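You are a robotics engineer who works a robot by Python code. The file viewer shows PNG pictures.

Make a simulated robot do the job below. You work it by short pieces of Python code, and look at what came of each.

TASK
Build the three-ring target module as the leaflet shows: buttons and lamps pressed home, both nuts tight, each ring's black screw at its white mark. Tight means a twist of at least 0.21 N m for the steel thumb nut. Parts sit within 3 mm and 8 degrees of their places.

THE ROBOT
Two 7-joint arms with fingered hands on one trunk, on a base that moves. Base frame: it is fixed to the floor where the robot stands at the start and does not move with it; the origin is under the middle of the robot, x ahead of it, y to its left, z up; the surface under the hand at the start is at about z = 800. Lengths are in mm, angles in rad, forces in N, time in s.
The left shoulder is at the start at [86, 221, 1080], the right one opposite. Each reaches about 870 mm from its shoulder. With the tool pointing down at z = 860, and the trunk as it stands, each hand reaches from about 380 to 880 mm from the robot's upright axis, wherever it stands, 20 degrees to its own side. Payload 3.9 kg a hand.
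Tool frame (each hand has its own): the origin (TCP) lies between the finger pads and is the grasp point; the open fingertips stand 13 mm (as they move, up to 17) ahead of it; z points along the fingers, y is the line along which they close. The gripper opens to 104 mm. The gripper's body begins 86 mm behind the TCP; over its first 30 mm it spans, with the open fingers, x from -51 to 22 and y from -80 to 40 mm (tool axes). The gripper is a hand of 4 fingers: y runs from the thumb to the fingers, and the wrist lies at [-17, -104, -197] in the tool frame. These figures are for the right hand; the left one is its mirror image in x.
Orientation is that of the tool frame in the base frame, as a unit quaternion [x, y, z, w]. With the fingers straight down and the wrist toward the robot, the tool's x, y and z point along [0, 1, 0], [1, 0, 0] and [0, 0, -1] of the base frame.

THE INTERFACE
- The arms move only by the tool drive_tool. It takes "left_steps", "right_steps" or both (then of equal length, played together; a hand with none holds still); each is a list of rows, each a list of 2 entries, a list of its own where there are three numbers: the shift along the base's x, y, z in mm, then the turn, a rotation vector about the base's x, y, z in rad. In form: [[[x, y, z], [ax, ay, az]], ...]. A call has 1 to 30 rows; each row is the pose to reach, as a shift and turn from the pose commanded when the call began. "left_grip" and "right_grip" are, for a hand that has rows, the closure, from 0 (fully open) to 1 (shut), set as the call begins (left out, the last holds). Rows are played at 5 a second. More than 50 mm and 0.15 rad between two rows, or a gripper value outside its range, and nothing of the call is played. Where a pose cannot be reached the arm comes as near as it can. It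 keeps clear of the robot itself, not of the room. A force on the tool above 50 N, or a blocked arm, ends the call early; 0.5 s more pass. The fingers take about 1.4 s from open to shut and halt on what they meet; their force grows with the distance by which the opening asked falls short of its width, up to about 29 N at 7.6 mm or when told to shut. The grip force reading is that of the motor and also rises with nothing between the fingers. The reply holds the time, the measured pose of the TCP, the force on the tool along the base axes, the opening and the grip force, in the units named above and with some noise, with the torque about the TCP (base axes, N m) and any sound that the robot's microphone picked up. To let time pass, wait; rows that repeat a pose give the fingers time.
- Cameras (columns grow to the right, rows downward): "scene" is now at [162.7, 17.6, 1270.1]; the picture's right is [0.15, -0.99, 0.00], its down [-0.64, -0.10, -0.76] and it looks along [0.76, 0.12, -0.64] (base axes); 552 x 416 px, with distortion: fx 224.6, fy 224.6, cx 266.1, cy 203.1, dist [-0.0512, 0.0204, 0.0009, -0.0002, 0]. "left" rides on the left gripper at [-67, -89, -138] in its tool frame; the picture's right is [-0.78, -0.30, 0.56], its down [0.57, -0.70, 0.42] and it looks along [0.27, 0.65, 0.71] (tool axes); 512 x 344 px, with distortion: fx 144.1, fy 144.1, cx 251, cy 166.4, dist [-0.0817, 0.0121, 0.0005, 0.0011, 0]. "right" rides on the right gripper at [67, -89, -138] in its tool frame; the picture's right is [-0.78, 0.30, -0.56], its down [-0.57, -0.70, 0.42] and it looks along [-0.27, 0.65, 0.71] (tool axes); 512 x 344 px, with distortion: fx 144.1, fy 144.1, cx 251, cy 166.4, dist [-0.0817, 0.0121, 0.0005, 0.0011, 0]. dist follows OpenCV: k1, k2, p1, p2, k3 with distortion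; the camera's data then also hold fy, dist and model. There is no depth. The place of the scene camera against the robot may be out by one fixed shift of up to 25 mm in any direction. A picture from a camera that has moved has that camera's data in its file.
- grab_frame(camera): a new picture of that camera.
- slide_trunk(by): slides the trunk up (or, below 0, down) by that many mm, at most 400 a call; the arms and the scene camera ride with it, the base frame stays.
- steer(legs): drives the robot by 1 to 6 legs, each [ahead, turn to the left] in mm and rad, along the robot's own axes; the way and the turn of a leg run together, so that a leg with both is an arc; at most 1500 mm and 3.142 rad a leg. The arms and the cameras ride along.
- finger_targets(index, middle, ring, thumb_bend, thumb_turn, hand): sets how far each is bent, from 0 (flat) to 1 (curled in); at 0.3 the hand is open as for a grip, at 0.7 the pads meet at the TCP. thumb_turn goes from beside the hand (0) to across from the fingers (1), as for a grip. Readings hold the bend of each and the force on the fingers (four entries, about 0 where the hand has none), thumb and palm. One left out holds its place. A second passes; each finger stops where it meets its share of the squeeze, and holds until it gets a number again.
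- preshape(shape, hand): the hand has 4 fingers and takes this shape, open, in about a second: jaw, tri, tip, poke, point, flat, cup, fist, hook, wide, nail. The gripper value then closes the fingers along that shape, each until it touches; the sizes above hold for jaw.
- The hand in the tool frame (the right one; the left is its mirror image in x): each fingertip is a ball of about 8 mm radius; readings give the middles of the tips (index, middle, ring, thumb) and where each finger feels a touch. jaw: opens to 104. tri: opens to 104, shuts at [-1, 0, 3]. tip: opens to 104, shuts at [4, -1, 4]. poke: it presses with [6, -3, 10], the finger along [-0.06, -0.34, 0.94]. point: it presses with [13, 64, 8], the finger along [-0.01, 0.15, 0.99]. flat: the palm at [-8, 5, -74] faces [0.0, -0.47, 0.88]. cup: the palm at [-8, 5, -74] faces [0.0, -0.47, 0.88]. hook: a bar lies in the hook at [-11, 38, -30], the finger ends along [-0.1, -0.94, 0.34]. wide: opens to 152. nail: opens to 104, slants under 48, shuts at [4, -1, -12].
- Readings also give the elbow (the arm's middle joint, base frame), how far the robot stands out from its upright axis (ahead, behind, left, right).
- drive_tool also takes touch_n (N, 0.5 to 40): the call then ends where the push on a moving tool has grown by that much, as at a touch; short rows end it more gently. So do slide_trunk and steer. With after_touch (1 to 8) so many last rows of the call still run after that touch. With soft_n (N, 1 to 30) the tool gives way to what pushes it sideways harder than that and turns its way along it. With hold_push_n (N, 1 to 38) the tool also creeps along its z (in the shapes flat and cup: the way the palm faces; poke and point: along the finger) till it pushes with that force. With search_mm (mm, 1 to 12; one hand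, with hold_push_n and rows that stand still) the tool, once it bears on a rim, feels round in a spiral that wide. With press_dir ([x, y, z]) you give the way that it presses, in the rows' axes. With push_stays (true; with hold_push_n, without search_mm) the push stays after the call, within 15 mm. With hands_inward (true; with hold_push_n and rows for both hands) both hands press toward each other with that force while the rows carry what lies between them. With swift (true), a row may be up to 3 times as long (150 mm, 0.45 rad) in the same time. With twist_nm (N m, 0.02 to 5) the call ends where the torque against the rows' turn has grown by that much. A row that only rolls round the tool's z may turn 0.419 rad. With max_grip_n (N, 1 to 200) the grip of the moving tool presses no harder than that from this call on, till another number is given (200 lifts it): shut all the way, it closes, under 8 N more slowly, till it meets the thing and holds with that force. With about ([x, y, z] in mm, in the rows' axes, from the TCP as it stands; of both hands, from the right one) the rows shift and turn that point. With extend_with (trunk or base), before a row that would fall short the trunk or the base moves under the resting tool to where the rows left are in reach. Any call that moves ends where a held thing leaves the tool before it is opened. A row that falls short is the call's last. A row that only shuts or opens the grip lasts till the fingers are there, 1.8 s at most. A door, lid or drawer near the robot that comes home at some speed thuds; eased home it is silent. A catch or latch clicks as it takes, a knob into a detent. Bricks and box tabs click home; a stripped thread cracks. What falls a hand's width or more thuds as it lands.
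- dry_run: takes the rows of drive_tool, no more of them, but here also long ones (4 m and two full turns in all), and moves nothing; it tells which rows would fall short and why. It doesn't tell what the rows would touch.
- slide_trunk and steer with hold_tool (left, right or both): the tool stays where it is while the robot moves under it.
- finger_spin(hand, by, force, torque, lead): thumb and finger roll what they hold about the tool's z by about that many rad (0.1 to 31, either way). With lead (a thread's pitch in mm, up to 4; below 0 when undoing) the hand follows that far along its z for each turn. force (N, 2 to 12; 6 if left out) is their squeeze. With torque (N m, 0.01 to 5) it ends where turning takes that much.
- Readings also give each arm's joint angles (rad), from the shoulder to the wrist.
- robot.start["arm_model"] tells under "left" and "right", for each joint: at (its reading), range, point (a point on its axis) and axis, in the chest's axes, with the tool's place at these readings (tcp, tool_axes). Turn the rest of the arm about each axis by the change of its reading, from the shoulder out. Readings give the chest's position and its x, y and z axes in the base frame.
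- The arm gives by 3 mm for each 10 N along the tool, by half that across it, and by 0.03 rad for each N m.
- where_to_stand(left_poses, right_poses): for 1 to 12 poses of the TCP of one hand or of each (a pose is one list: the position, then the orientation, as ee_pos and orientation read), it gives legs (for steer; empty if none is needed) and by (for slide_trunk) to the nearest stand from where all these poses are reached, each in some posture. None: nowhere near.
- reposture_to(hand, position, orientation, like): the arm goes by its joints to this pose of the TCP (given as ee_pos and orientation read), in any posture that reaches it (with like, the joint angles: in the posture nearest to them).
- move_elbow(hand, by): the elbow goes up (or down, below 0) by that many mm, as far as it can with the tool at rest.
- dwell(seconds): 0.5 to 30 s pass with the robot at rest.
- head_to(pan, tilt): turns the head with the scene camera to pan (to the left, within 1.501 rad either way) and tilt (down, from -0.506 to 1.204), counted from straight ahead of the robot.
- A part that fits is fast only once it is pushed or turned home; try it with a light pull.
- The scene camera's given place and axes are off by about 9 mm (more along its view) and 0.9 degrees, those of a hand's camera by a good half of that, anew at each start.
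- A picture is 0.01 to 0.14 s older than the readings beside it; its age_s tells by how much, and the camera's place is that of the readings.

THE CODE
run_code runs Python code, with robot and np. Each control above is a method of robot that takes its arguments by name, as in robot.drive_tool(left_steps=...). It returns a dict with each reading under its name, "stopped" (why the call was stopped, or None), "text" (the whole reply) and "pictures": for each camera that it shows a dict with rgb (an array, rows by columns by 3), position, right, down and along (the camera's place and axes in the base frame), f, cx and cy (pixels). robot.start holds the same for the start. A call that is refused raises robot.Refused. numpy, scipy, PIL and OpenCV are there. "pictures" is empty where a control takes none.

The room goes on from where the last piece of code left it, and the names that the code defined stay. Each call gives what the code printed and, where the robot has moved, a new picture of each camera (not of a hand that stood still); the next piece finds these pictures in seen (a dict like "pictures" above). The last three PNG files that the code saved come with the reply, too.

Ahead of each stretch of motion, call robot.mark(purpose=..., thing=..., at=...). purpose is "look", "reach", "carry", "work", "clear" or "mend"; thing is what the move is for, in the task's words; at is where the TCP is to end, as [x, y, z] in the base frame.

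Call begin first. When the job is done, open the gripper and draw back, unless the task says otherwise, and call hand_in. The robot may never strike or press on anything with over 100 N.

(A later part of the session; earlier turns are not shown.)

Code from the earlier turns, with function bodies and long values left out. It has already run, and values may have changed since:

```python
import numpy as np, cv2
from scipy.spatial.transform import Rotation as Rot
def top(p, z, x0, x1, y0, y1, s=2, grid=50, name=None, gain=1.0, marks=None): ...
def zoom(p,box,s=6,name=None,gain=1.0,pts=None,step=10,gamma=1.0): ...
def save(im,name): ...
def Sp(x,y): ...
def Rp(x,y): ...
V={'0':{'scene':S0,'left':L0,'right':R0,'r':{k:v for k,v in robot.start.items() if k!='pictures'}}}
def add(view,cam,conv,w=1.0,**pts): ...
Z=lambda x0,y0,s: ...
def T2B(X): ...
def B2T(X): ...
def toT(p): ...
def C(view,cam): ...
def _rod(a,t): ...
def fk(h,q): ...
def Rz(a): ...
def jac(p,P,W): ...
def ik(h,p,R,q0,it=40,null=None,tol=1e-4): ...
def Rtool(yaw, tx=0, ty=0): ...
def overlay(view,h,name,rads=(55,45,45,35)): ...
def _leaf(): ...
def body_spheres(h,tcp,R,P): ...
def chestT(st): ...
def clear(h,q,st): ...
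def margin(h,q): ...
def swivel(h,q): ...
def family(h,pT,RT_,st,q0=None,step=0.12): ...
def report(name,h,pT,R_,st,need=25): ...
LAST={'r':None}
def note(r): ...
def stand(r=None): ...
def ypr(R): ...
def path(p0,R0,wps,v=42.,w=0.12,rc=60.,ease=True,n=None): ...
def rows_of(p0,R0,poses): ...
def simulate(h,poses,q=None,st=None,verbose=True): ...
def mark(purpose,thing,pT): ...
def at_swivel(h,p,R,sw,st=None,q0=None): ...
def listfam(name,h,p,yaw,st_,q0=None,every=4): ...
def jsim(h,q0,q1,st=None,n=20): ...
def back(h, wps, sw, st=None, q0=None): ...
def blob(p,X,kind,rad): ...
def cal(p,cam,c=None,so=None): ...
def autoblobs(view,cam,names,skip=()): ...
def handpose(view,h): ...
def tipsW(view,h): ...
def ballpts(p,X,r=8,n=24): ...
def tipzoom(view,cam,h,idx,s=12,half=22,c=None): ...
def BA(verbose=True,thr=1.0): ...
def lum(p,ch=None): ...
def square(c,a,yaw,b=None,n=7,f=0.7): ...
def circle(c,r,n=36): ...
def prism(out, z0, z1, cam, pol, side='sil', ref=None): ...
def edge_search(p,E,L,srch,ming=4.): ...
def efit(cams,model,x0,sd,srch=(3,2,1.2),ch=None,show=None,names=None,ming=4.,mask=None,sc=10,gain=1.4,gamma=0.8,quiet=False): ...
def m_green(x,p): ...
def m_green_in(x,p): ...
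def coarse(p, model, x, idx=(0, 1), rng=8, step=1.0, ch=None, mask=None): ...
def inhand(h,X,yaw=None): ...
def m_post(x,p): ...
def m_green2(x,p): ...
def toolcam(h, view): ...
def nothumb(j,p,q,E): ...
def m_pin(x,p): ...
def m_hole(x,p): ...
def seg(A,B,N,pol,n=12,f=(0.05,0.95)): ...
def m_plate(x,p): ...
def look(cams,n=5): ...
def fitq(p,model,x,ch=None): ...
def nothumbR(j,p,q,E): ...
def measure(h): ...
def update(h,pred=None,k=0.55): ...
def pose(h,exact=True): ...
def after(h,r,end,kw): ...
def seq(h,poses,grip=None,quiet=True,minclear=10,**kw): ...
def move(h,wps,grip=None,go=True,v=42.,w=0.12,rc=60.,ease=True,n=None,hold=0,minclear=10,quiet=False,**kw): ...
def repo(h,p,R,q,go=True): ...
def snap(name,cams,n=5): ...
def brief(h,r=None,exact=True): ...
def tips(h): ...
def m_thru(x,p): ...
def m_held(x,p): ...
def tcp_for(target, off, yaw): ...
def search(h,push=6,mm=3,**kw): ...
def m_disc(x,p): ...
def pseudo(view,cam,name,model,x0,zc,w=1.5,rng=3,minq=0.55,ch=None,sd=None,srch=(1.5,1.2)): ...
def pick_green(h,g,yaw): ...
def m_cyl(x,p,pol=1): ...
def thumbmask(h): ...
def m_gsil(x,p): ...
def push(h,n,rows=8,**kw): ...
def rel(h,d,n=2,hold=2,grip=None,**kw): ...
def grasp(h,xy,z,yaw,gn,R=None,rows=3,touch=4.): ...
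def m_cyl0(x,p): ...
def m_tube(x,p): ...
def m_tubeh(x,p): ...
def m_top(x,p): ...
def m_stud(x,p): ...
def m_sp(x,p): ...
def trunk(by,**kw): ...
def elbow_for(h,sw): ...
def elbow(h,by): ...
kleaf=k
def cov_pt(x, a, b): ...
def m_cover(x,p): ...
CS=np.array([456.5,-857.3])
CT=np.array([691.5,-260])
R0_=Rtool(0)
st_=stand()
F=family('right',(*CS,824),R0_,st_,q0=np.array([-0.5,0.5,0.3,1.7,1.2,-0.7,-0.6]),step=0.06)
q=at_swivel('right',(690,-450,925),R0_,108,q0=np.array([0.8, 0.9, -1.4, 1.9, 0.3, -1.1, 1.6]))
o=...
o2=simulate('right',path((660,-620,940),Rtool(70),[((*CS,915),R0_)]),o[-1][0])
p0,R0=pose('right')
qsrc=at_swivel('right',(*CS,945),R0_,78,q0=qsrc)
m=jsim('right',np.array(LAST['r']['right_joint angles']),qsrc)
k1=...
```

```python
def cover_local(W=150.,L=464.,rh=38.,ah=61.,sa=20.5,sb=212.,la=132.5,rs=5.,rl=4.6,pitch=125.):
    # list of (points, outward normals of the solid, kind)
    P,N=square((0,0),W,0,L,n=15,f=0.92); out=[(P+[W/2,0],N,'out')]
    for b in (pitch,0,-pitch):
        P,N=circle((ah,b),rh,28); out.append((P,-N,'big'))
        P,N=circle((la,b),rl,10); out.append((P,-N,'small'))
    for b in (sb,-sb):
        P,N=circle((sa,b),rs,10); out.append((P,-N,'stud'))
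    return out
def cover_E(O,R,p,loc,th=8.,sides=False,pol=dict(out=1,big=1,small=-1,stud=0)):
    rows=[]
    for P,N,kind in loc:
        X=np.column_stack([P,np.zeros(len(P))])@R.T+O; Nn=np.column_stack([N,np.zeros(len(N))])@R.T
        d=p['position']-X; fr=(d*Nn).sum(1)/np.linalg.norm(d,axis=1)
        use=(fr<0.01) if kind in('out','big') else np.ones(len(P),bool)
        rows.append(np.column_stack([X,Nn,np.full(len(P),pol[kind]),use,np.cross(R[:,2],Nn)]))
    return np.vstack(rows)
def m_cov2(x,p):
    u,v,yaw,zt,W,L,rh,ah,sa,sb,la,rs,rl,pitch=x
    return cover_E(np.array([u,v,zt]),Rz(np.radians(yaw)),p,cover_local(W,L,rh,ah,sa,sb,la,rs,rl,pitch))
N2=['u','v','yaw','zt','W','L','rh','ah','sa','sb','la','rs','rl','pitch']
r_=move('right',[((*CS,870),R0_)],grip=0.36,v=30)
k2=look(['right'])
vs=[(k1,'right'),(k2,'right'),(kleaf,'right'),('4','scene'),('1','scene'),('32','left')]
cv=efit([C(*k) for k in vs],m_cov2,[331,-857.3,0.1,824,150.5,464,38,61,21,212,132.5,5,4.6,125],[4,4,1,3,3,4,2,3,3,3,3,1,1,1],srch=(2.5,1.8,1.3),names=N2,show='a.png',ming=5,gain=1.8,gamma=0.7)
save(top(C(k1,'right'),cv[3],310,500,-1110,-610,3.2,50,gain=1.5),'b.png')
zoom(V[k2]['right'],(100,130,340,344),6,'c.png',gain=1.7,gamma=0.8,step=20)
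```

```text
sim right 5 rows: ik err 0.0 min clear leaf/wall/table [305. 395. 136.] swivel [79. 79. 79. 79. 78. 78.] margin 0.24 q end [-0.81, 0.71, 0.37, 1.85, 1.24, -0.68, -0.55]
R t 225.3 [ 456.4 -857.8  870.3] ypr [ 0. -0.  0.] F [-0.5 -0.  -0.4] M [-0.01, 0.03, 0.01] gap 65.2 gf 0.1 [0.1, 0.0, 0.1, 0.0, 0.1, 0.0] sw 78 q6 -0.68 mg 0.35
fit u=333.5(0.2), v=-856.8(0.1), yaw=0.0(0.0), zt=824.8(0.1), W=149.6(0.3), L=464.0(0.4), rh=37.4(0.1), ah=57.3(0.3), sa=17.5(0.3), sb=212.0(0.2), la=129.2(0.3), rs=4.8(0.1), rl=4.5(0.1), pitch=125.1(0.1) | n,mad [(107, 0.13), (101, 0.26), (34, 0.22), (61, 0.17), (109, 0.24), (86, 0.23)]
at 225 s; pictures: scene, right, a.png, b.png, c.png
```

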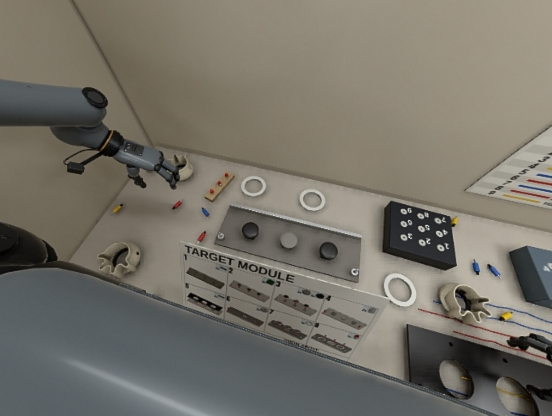

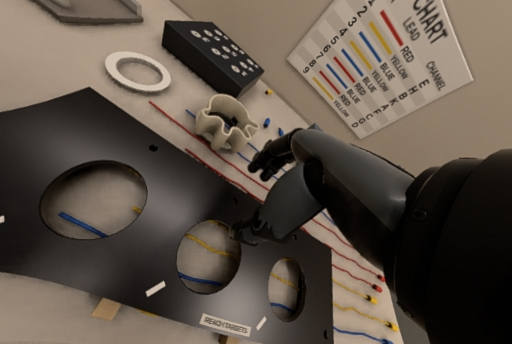

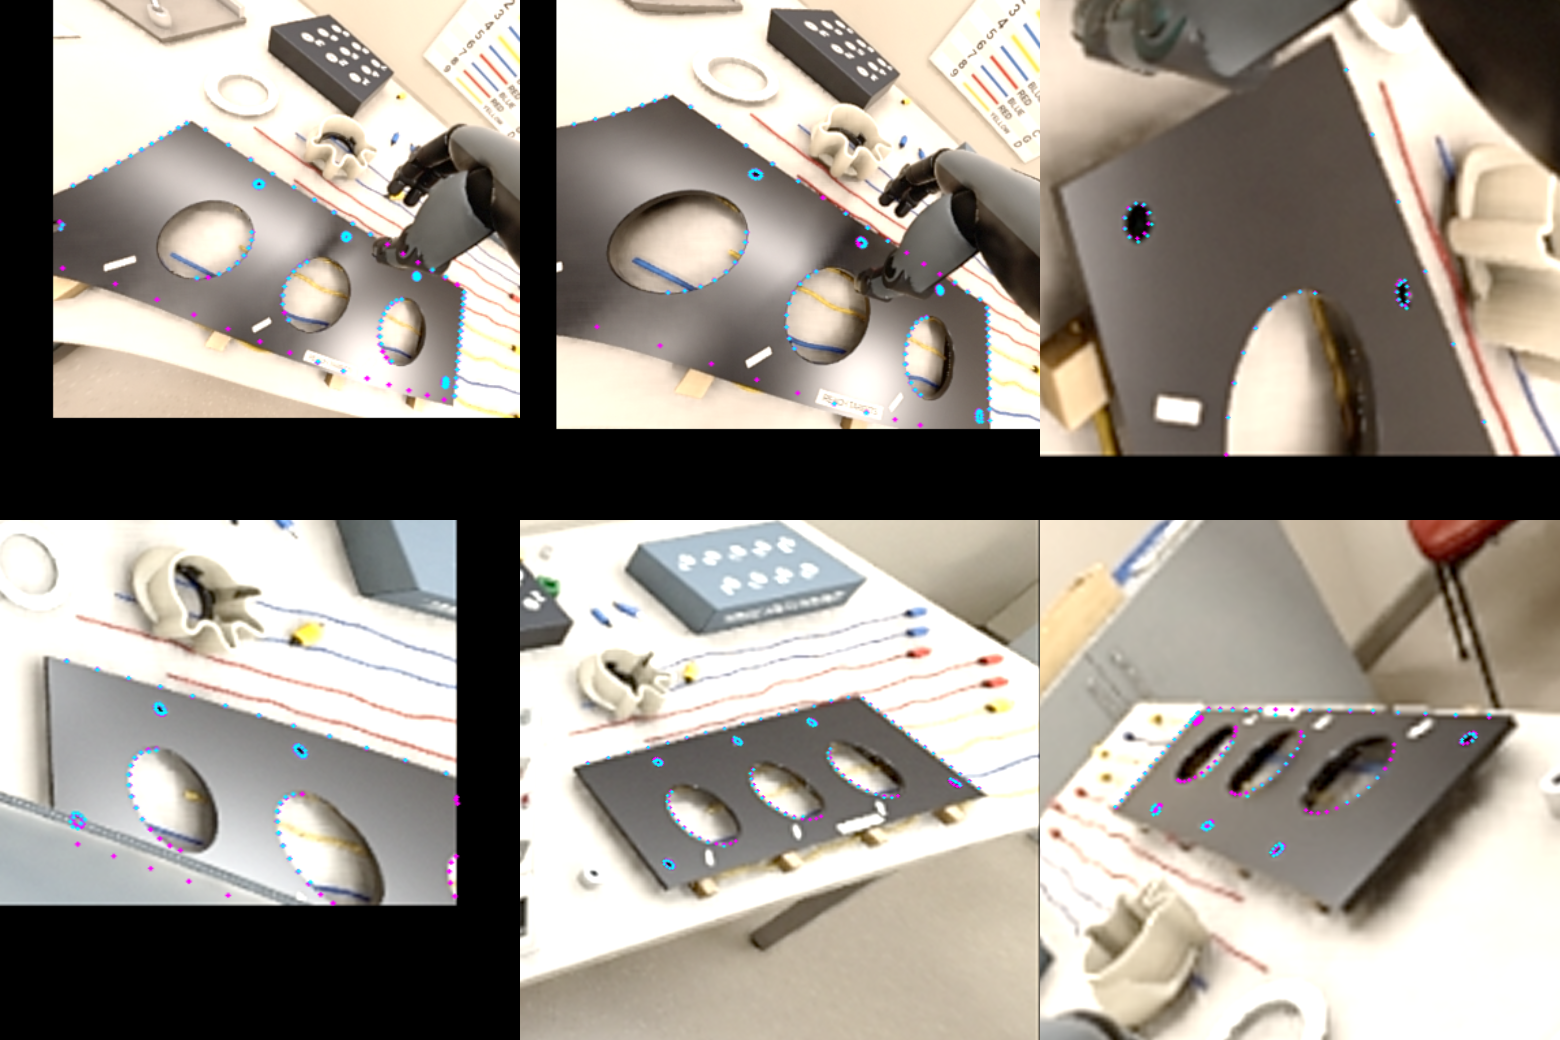

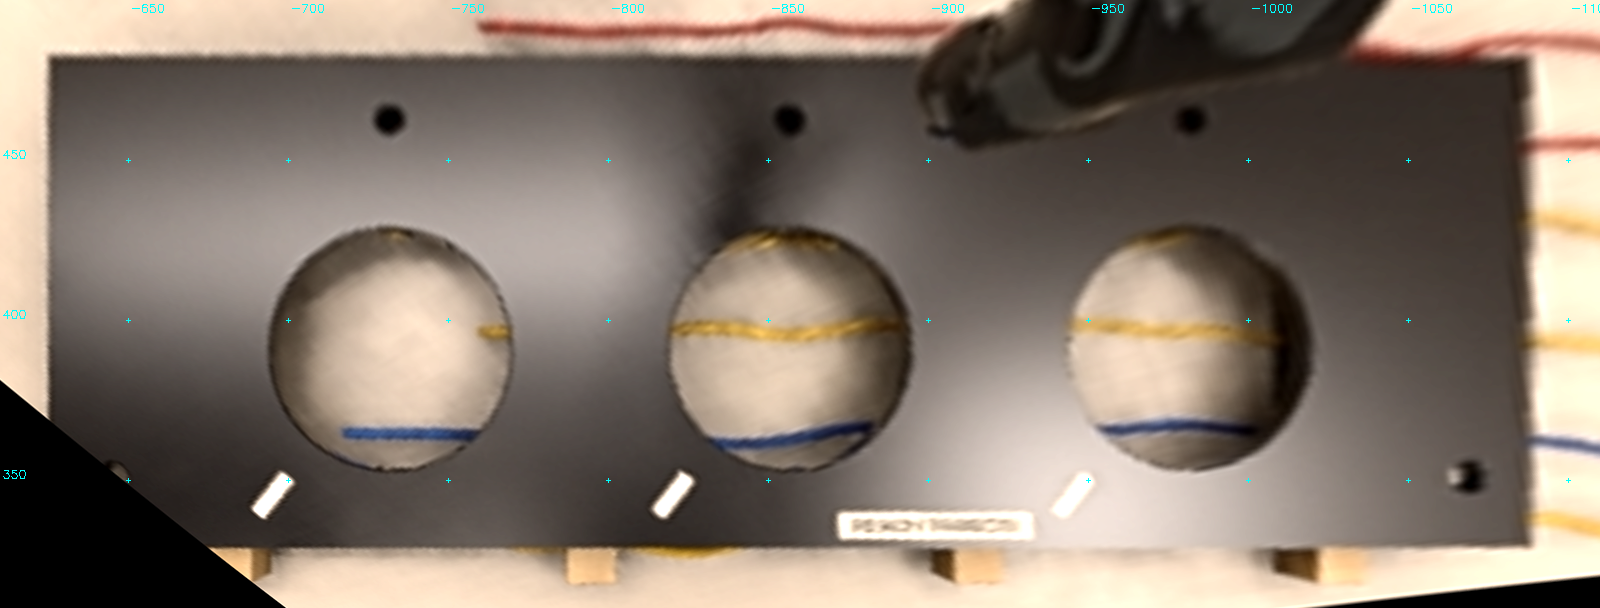

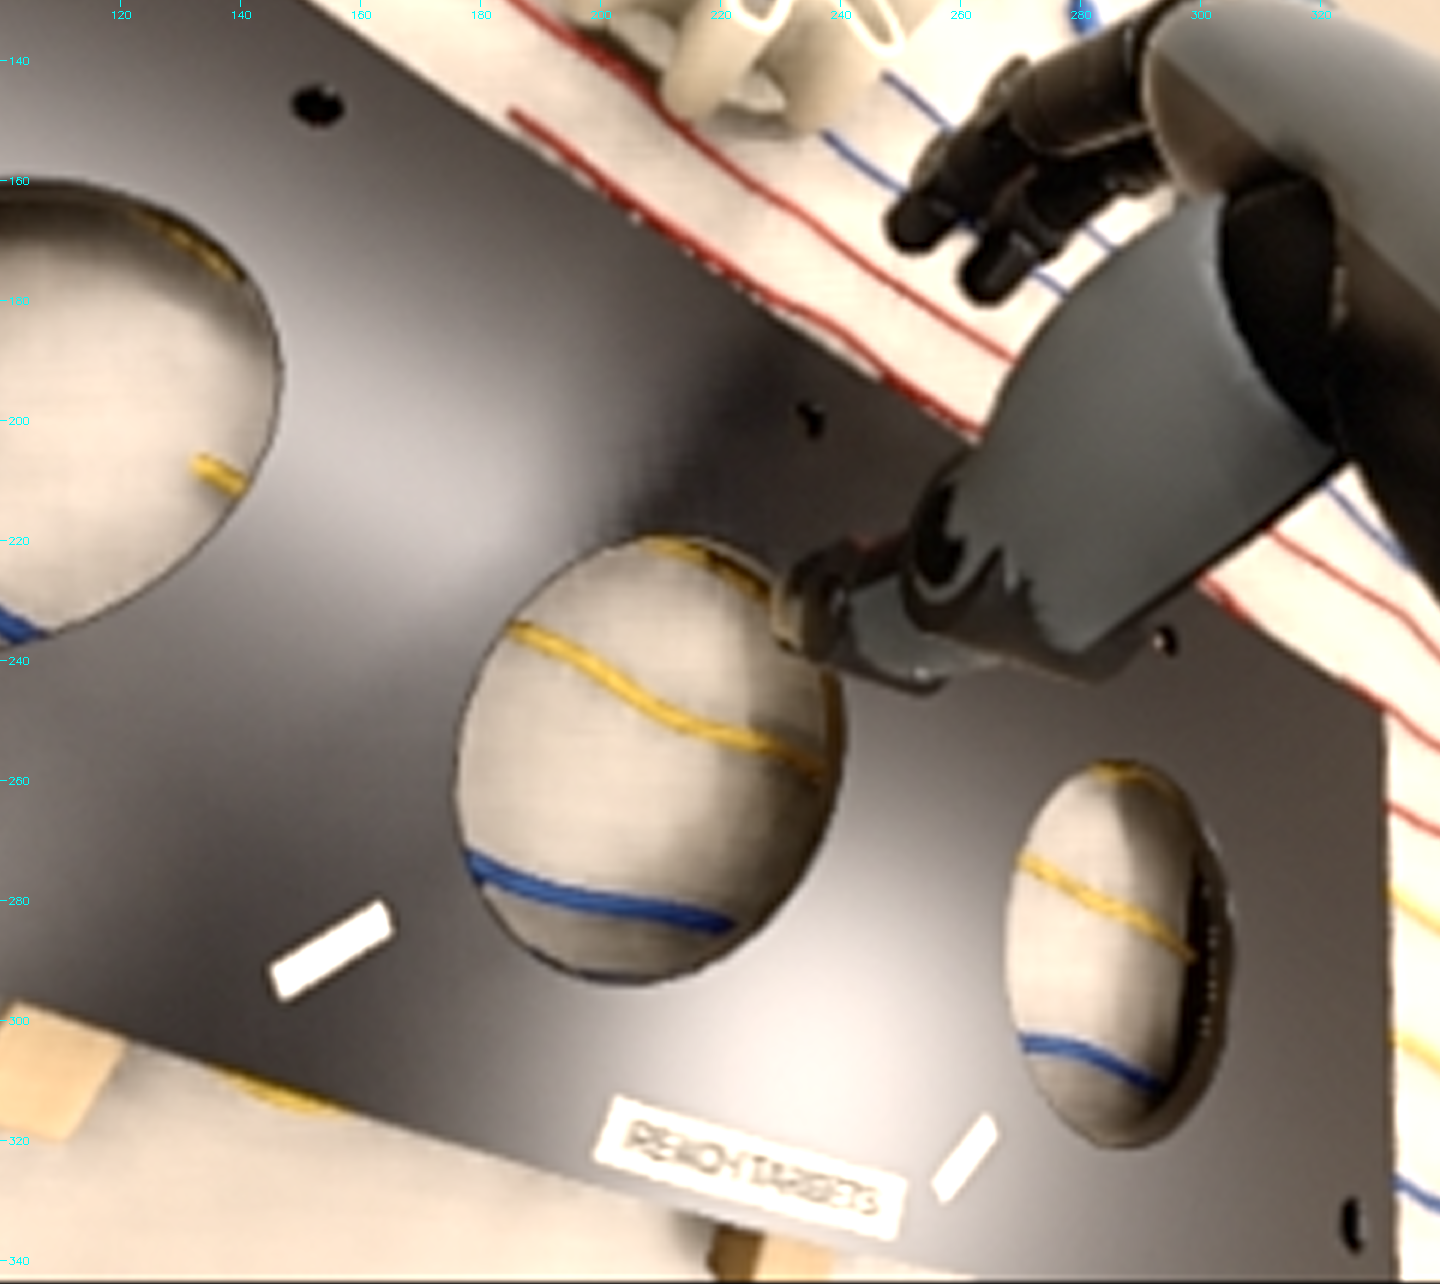

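```python
COV=dict(W=154.,L=464.,rh=37.6,ah=61.8,sa=22.,sb=212.,la=133.7,rs=4.9,rl=4.5,pitch=125.)
LOC=cover_local(**COV)
def m_cov6(x,p):
    # x: place of the middle hole's centre on the top face, yaw, pitch (front down +), roll (left up +)
    R=Rz(np.radians(x[3]))@Rot.from_rotvec([0,-np.radians(x[4]),0]).as_matrix()@Rot.from_rotvec([np.radians(x[5]),0,0]).as_matrix()
    return cover_E(np.array(x[:3])-R@np.array([COV['ah'],0,0]),R,p,LOC)
N6=['u','v','z','yaw','pitch','roll']
c6=efit([C(k2,'right')],m_cov6,[390.8,-856.8,824.8,0,0,0],[3,3,3,1,1,1],srch=(2,1.5,1.2),names=N6)
c6=efit([C(k1,'right')],m_cov6,[390.8,-856.8,824.8,0,0,0],[3,3,3,1,1,1],srch=(2,1.5,1.2),names=N6)
r=move('right',[((456.3,-856.5,840),R0_)],v=15,quiet=True)
r=grasp('right',(456.3,-856.5),823.8,0,200)
k3=look(['right'])
c6=efit([C(k3,'right')],m_cov6,[390.8,-856.8,824.8,0,0,0],[3,3,3,1,1,1],srch=(3,2,1.5,1.2),names=N6,show='a.png',gain=1.8,gamma=0.7)
```

```text
fit u=390.5(0.1), v=-856.9(0.1), z=825.3(0.1), yaw=0.0(0.0), pitch=-0.3(0.2), roll=0.0(0.0) | n,mad [(102, 0.19)]
fit u=390.8(0.1), v=-856.8(0.2), z=824.8(0.1), yaw=0.0(0.0), pitch=-0.1(0.2), roll=0.0(0.1) | n,mad [(115, 0.15)]
R t 226.5 [ 456.2 -856.3  840. ] ypr [ 0. -0. -0.] F [-0.1 -0.4 -0.1] M [-0.04, -0.04, 0.0] gap 65.2 gf 0.2 [0.1, 0.0, 0.0, 0.1, 0.1, 0.0] sw 78 q6 -0.64 mg 0.40
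R t 227.8 [ 456.1 -856.5  823.9] ypr [ 0.1 -0.  -0. ] F [-0.2  0.5 -0.1] M [0.03, 0.01, -0.03] gap 65.2 gf 0.1 [0.0, 0.0, 0.0, 0.0, 0.0, 0.1] sw 78 q6 -0.63 mg 0.43
R t 229.4 [ 455.8 -856.4  824. ] ypr [ 0. -0. -0.] F [-1.1  0.5  0. ] M [0.03, -0.01, -0.08] gap 43.0 gf 29.0 [15.2, 13.5, 0.0, 0.0, 28.9, 0.1] sw 78 q6 -0.63 mg 0.43
   > right_touch: [[10.2, 26.9, 3.6], [-11.2, 27.2, 4.3], -, [0.2, -28.4, 3.2]]
tips [[9.2, 31.2, 4.1], [-10.6, 32.4, 4.4], [-30.7, -7.0, -60.6], [0.3, -32.8, 2.7]]
fit u=390.5(0.1), v=-857.4(0.1), z=825.1(0.1), yaw=0.1(0.1), pitch=-0.4(0.1), roll=0.0(0.0) | n,mad [(73, 0.15)]
at 229 s; pictures: scene, right, a.png
```

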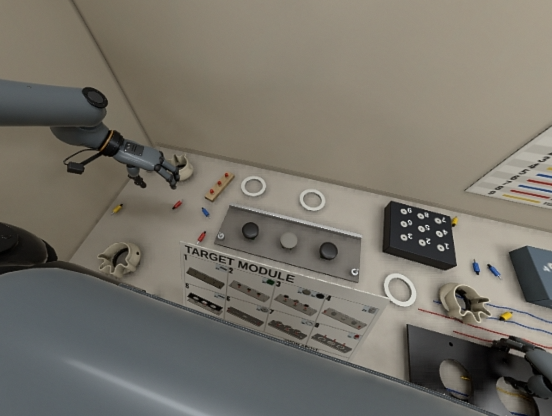

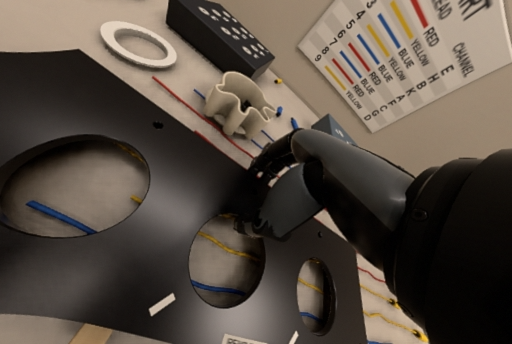

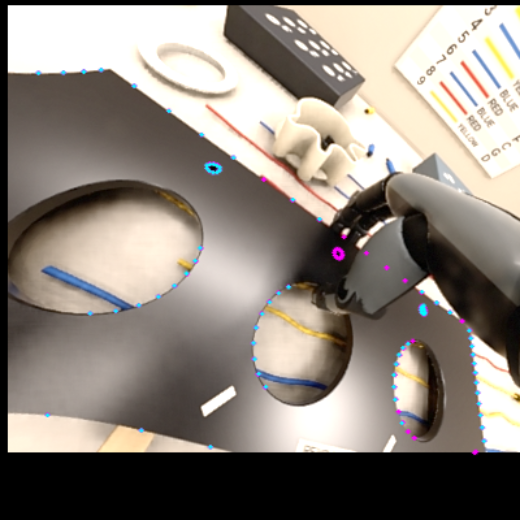

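```python
mark('carry','cover',(*CT,850))
p0,R0=pose('right')
r=seq('right',[(p0+[0,0,dz],R0) for dz in (1.5,4,8,12,16,18,18,18)])
k=look(['right','scene'])
def fit_cover(k,x,show=None,cams=('right',),srch=(5,3,2,1.3)):
    return efit([C(k,c) for c in cams],m_cov6,x,[4,4,4,1,3,1],srch=srch,names=N6,show=show,gain=1.8,gamma=0.7)
best=None
ph,Rh=pose('right')
for pit in np.arange(0,12,1.0):
    x=[ph[0]-65.3*np.cos(np.radians(pit)),ph[1]-0.7,ph[2]+1-65*np.sin(np.radians(pit)),0,pit,0]; q=fitq(C(k,'right'),m_cov6,x)
    if best is None or q>best[0]: best=(q,x)
print(best)
c6=fit_cover(k,best[1],'a.png',srch=(3,2,1.3)); print(tips('right'))
```

```text
R t 231.1 [ 456.1 -857.1  841.3] ypr [ 0.  -0.2  0. ] F [-0.9  0.  -4.4] M [0.01, -0.22, -0.01] gap 41.5 gf 28.5 [14.8, 13.9, 0.0, 0.1, 28.6, 0.0] sw 78 q6 -0.64 mg 0.39
   > right_touch: [[9.4, 25.5, 4.2], [-10.8, 26.8, 4.3], -, [-0.1, -27.9, 2.4]]
(np.float64(0.07913669064748201), [np.float64(390.82464799870235), np.float64(-857.7847992277078), np.float64(842.3306380522313), 0, np.float64(0.0), 0])
fit u=390.2(0.1), v=-858.4(0.1), z=840.0(0.1), yaw=0.3(0.1), pitch=1.3(0.2), roll=-1.5(0.0) | n,mad [(70, 0.16)]
[[9.2, 31.2, 4.1], [-10.3, 30.8, 3.1], [-29.8, -4.6, -63.9], [0.3, -32.8, 2.7]]
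at 231 s; pictures: scene, right, a.png
```

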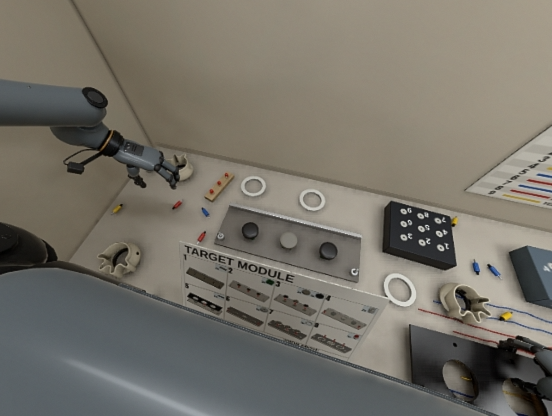

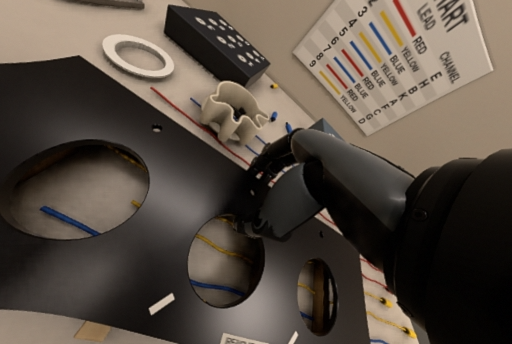

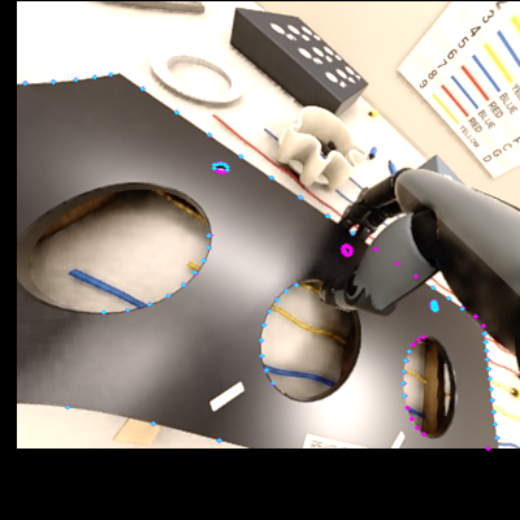

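```python
p0,R0=pose('right')
wps=[((p0[0],p0[1],925),R0_),((680,-690,930),R0_)]
o=simulate('right',path(p0,R0,wps,v=30,rc=45))
F=family('right',(680,-690,930),R0_,stand(),q0=o[-1][0],step=0.06)
for q in F[::5]:
    if swivel('right',q)>20: print('sw %4.0f'%swivel('right',q),np.round(q,2).tolist(),round(fk('right',q)[2][3][2]))
for sw in (100,115,125):
    q=min(F,key=lambda q:abs(swivel('right',q)-sw))
    o2=simulate('right',path((680,-690,930),R0_,[((*CT,930),R0_),((*CT,850),R0_)],rc=30),q)
r=move('right',wps,v=30,rc=45)
k=look(['right','scene','left'])
ph,Rh=pose('right'); c6=fit_cover(k,[ph[0]-65.9,ph[1]-1.3,ph[2]-1.3,0.3,1.3,-1.5],'a.png',srch=(4,3,2,1.3))
```

```text
sim right 14 rows: ik err 0.0 min clear leaf/wall/table [173. 172. 122.] swivel [78. 78. 75. 67. 59. 52. 46. 45.] margin 0.29 q end [-0.26, 0.64, -0.04, 1.97, 0.49, -0.99, 0.2]
sw   27 [-0.21, 0.37, 0.1, 1.96, 0.41, -1.13, -0.03] -268
sw   40 [-0.25, 0.56, -0.0, 1.97, 0.47, -1.03, 0.14] -243
sw   53 [-0.26, 0.76, -0.1, 1.98, 0.52, -0.93, 0.31] -210
sw   65 [-0.26, 0.94, -0.21, 1.98, 0.53, -0.82, 0.48] -173
sw   77 [-0.24, 1.12, -0.33, 1.98, 0.52, -0.72, 0.66] -135
sw   87 [-0.18, 1.27, -0.47, 1.98, 0.48, -0.62, 0.85] -99
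sw   96 [-0.09, 1.39, -0.62, 1.97, 0.42, -0.54, 1.03] -69
sw  103 [0.03, 1.48, -0.79, 1.97, 0.34, -0.48, 1.19] -45
sw  108 [0.17, 1.55, -0.98, 1.96, 0.26, -0.43, 1.35] -27
sw  112 [0.32, 1.59, -1.17, 1.95, 0.17, -0.4, 1.49] -12
sim right 14 rows: ik err 0.0 min clear leaf/wall/table [-30. 161. 117.] swivel [97. 83. 68. 55. 45. 39. 39. 39.] margin 0.41 q end [0.44, 0.31, -1.25, 1.53, -0.14, -1.21, 1.42]
sim right 14 rows: ik err 0.0 min clear leaf/wall/table [ 12. 161. 117.] swivel [112. 101.  87.  75.  65.  59.  58.  58.] margin 0.39 q end [0.67, 0.41, -1.5, 1.57, 0.03, -1.21, 1.66]
sim right 14 rows: ik err 0.0 min clear leaf/wall/table [ 12. 161. 117.] swivel [112. 101.  87.  75.  65.  59.  58.  58.] margin 0.39 q end [0.67, 0.41, -1.5, 1.57, 0.03, -1.21, 1.66]
sim right 14 rows: ik err 0.0 min clear leaf/wall/table [173. 172. 122.] swivel [78. 78. 75. 67. 59. 52. 46. 45.] margin 0.29 q end [-0.26, 0.64, -0.04, 1.97, 0.49, -0.99, 0.2]
R t 234.3 [ 681.  -689.3  930.3] ypr [0.  0.1 0. ] F [-0.1  0.4 -5.8] M [0.0, -0.26, 0.02] gap 41.2 gf 29.0 [15.0, 13.5, 0.0, 0.1, 28.6, 0.1] sw 44 q6 -1.00 mg 0.55
   > right_touch: [[10.2, 26.7, 3.9], [-10.6, 25.8, 3.8], -, [-0.2, -28.0, 3.9]]
fit u=614.8(0.1), v=-689.1(0.1), z=928.6(0.1), yaw=-0.5(0.1), pitch=1.4(0.1), roll=-1.2(0.0) | n,mad [(79, 0.22)]
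at 234 s; pictures: scene, right, a.png
```

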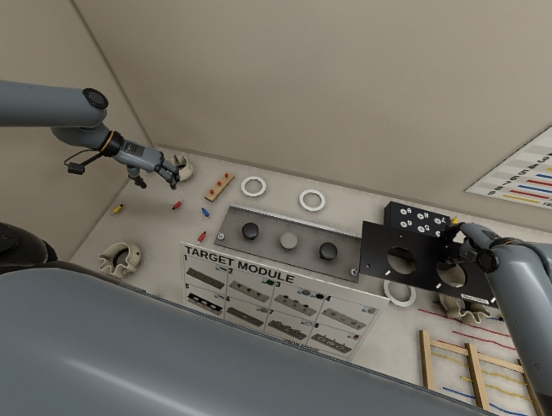

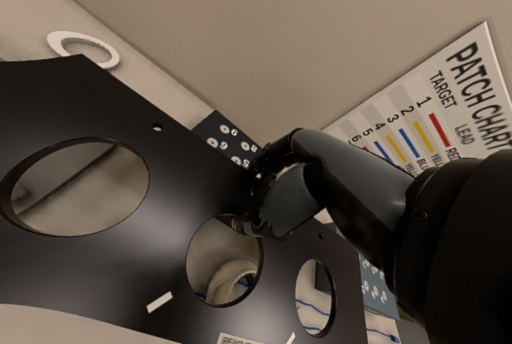

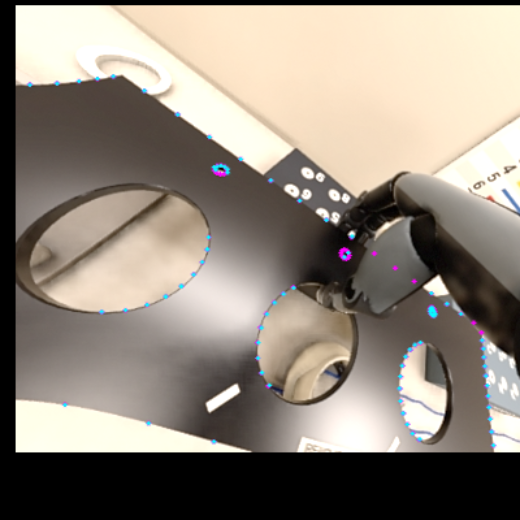

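```python
import inspect
k=look(['scene','left','right'])
save(V[k]['scene']['rgb'],'s.png') if False else None
from PIL import Image
import cv2
for c in ['scene','left','right']:
    im=V[k][c]['rgb']; Image.fromarray(cv2.resize(np.clip(im,0,255).astype(np.uint8),None,fx=2,fy=2,interpolation=cv2.INTER_CUBIC)).save(f'{c}.png')
print(pose('right'),stand())
print(c6, COV, LOC)
print(tips('right'))
import dis
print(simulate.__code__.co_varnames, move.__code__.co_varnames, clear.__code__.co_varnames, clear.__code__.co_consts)
```

```text
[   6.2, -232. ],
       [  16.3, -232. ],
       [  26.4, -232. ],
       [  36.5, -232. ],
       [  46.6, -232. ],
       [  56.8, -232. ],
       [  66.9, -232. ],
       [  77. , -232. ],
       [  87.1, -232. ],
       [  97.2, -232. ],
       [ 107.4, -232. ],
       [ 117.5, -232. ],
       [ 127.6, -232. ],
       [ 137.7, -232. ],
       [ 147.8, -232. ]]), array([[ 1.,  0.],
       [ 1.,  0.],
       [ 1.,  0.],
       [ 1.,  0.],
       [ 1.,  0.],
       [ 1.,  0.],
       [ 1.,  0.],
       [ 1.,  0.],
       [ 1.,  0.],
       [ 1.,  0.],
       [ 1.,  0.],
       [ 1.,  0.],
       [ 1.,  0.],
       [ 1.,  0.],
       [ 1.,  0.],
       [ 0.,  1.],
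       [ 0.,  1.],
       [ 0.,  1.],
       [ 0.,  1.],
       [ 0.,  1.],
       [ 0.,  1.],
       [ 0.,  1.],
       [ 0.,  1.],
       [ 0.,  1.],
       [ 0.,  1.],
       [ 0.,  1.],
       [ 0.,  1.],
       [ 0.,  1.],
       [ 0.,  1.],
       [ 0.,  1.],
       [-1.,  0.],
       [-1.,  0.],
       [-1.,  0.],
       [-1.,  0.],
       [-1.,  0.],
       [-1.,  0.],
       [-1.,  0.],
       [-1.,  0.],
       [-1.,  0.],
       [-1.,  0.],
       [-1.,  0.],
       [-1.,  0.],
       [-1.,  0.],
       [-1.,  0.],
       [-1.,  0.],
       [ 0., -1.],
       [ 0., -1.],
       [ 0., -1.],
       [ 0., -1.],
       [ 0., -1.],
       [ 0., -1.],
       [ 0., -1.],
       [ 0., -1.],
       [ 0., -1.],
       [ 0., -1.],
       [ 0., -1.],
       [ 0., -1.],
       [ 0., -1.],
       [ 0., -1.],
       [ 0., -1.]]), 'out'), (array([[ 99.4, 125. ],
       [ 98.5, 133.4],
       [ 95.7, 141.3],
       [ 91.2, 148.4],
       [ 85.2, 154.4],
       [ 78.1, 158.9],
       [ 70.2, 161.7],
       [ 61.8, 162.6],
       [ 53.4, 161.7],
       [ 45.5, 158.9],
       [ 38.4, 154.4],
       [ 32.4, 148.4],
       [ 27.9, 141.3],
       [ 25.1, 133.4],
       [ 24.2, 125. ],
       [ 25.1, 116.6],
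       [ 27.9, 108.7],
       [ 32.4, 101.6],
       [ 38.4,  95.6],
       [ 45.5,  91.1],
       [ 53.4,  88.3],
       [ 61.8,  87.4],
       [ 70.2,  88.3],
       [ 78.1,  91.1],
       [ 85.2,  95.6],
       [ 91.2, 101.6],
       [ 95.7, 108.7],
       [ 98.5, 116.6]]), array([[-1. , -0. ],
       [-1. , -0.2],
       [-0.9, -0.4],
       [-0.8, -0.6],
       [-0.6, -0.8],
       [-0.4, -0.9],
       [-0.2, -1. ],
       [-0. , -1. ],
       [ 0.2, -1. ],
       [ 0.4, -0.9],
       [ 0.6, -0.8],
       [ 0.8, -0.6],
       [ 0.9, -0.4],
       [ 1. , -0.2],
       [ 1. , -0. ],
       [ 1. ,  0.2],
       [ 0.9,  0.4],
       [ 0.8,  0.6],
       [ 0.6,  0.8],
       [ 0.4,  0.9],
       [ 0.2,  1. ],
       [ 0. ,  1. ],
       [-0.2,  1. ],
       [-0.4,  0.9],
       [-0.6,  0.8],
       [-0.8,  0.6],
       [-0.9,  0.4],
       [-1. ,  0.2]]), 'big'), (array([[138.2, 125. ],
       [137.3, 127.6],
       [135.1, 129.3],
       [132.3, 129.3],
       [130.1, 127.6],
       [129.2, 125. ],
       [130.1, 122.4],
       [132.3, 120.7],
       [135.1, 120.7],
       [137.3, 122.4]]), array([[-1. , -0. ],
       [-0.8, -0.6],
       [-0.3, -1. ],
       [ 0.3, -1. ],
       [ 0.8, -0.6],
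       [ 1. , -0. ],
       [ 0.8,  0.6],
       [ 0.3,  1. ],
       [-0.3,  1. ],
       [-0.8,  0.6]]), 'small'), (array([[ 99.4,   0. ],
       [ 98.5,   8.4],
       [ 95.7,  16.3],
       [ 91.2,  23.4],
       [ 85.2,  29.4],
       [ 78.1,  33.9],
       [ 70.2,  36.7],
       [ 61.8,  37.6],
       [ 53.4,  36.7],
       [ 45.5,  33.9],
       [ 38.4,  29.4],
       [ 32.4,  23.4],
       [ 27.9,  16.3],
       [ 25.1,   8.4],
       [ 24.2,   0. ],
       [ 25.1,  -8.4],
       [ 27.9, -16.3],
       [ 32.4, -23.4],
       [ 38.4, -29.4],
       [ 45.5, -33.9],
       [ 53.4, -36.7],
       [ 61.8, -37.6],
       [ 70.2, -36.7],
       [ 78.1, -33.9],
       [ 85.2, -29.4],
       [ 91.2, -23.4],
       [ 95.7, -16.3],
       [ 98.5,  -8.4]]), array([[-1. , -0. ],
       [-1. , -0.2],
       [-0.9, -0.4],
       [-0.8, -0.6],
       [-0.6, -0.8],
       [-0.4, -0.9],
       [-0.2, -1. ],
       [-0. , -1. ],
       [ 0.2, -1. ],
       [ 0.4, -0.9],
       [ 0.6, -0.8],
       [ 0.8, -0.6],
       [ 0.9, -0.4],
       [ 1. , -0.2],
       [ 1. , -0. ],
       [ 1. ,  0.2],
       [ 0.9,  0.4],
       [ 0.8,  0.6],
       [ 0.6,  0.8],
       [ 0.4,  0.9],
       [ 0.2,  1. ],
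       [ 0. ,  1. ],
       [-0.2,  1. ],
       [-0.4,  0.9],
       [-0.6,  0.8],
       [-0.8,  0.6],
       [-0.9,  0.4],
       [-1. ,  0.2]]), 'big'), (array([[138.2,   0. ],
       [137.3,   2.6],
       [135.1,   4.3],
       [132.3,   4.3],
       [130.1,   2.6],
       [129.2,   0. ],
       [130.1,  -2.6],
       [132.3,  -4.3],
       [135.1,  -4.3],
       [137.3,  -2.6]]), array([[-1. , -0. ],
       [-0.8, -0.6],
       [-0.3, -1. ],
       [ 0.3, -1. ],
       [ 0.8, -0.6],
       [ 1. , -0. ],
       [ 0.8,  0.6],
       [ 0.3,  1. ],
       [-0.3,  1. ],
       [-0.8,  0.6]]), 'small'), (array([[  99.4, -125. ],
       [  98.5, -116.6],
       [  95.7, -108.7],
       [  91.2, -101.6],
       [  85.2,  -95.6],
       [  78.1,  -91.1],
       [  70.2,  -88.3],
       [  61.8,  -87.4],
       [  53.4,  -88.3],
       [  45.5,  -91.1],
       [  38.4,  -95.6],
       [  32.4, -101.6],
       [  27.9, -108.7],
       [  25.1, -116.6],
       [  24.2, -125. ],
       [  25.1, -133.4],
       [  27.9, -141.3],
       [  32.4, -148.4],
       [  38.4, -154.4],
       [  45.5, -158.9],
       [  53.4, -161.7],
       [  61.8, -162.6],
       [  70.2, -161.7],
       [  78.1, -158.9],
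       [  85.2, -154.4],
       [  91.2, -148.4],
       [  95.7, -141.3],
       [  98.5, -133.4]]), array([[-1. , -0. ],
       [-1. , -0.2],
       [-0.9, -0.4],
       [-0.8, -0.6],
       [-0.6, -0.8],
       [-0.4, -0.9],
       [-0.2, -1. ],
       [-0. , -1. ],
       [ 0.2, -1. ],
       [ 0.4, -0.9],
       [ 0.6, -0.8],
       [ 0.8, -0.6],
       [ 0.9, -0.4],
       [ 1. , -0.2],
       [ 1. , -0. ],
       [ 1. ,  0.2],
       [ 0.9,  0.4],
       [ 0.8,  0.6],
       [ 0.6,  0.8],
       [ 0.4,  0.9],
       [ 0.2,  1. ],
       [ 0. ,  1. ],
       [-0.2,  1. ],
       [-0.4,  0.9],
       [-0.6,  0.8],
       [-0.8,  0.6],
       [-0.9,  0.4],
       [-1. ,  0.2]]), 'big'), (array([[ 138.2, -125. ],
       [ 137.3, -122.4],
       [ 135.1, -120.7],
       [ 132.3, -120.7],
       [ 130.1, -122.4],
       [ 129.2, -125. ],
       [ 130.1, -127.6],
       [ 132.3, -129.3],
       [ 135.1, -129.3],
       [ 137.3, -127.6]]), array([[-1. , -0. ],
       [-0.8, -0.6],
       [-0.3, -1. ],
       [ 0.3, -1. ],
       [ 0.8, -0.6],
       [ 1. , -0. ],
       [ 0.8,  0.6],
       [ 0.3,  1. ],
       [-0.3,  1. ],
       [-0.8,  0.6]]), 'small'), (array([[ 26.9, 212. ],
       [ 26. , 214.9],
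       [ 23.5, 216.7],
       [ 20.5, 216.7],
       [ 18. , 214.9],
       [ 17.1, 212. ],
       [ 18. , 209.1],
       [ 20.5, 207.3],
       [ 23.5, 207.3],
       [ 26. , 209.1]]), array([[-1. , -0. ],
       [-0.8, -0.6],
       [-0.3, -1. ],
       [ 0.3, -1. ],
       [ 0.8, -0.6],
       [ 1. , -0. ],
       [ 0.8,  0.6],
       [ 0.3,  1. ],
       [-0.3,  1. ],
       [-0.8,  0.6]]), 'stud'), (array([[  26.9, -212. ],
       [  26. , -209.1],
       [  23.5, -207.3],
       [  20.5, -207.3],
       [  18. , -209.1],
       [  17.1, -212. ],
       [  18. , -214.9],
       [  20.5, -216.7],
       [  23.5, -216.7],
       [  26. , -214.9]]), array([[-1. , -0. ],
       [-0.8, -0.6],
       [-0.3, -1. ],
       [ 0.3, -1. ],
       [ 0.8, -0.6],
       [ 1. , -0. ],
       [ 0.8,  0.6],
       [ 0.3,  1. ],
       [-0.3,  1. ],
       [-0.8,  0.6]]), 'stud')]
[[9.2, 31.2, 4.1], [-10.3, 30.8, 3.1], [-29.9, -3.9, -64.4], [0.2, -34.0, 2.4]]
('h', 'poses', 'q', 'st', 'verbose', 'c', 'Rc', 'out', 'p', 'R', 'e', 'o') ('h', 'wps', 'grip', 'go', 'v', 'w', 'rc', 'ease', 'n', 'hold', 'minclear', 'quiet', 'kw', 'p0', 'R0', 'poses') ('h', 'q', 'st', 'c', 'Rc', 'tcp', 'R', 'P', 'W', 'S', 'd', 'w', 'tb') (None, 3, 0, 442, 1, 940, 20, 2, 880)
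at 234 s; pictures: scene.png, left.png, right.png
```

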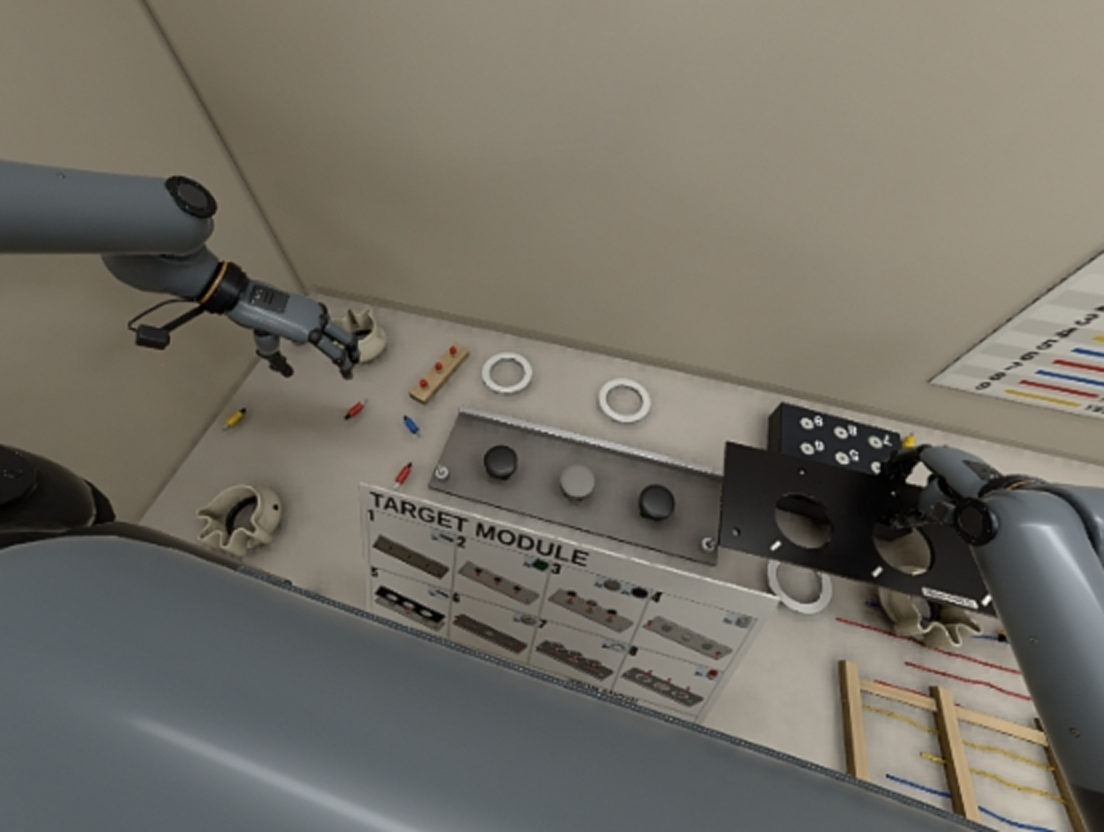

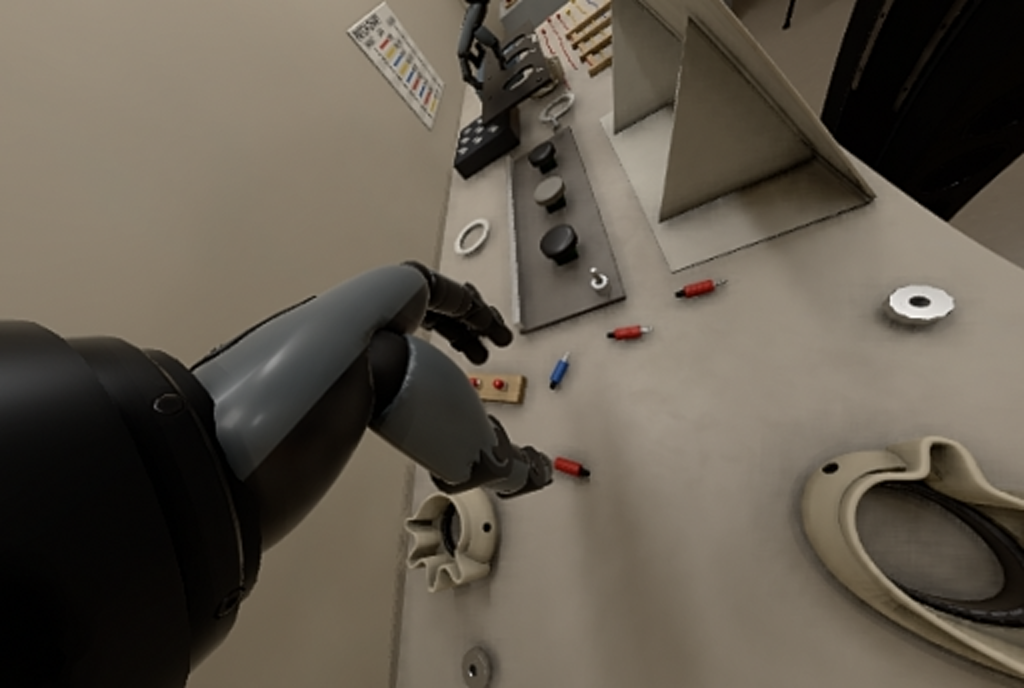

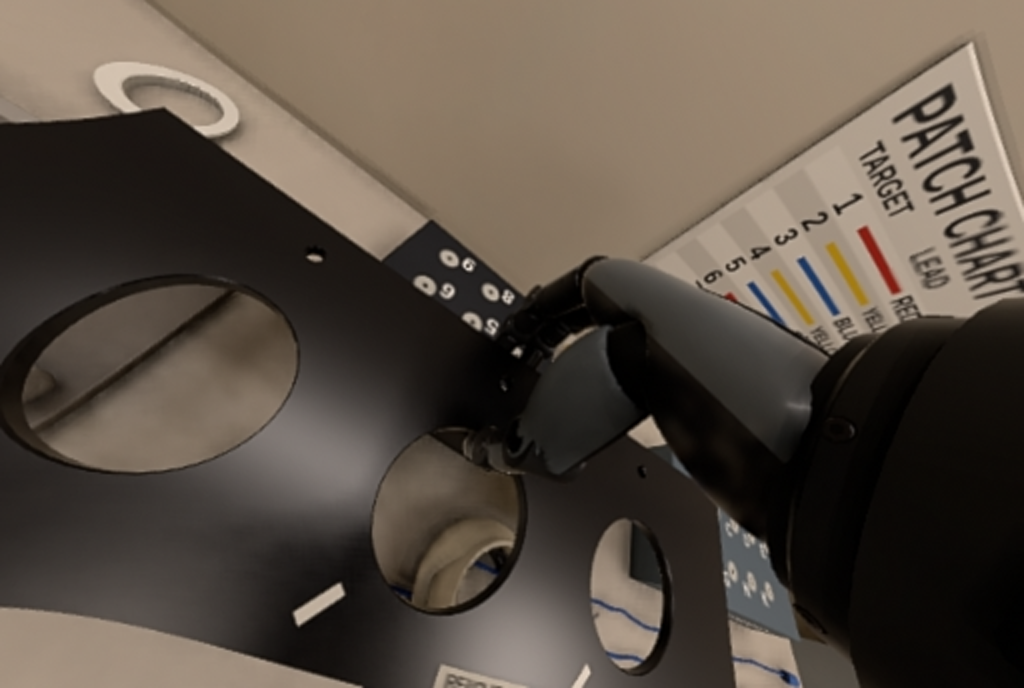

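```python
h='right'
p0,R0=pose(h); print(p0,ypr(R0),stand()); print(np.round(c6,2),COV)
qc=np.array(LAST['r']['right_joint angles'])
st=stand()
for v1 in (-600,-560,-520,-480):
    P=path(p0,R0,[((690,v1,930),R0_)])
    o=simulate(h,P,q=qc,verbose=False)
    print(v1,type(o),len(o), o[-1] if isinstance(o,list) else o)
    break
```

```text
[ 681.  -689.3  930.3] [0.  0.1 0. ] (np.float64(211.29133774095106), np.float64(-291.9450129658655), np.float64(-0.023481776934763887), np.float64(1355.8))
[ 614.8 -689.1  928.6   -0.5    1.4   -1.2] {'W': 154.0, 'L': 464.0, 'rh': 37.6, 'ah': 61.8, 'sa': 22.0, 'sb': 212.0, 'la': 133.7, 'rs': 4.9, 'rl': 4.5, 'pitch': 125.0}
-600 <class 'list'> 4 (array([-0.2,  0.5, -0.2,  2. ,  0.2, -1.1,  0.3]), np.float64(8.779771337014375e-05), (np.float64(121.46566118721003), np.float64(162.00006048908256), np.float64(163.42716791733892)), np.float64(33.45676521963119), np.float64(0.4848575090095486))
at 234 s; pictures: none, as the robot has not moved
```

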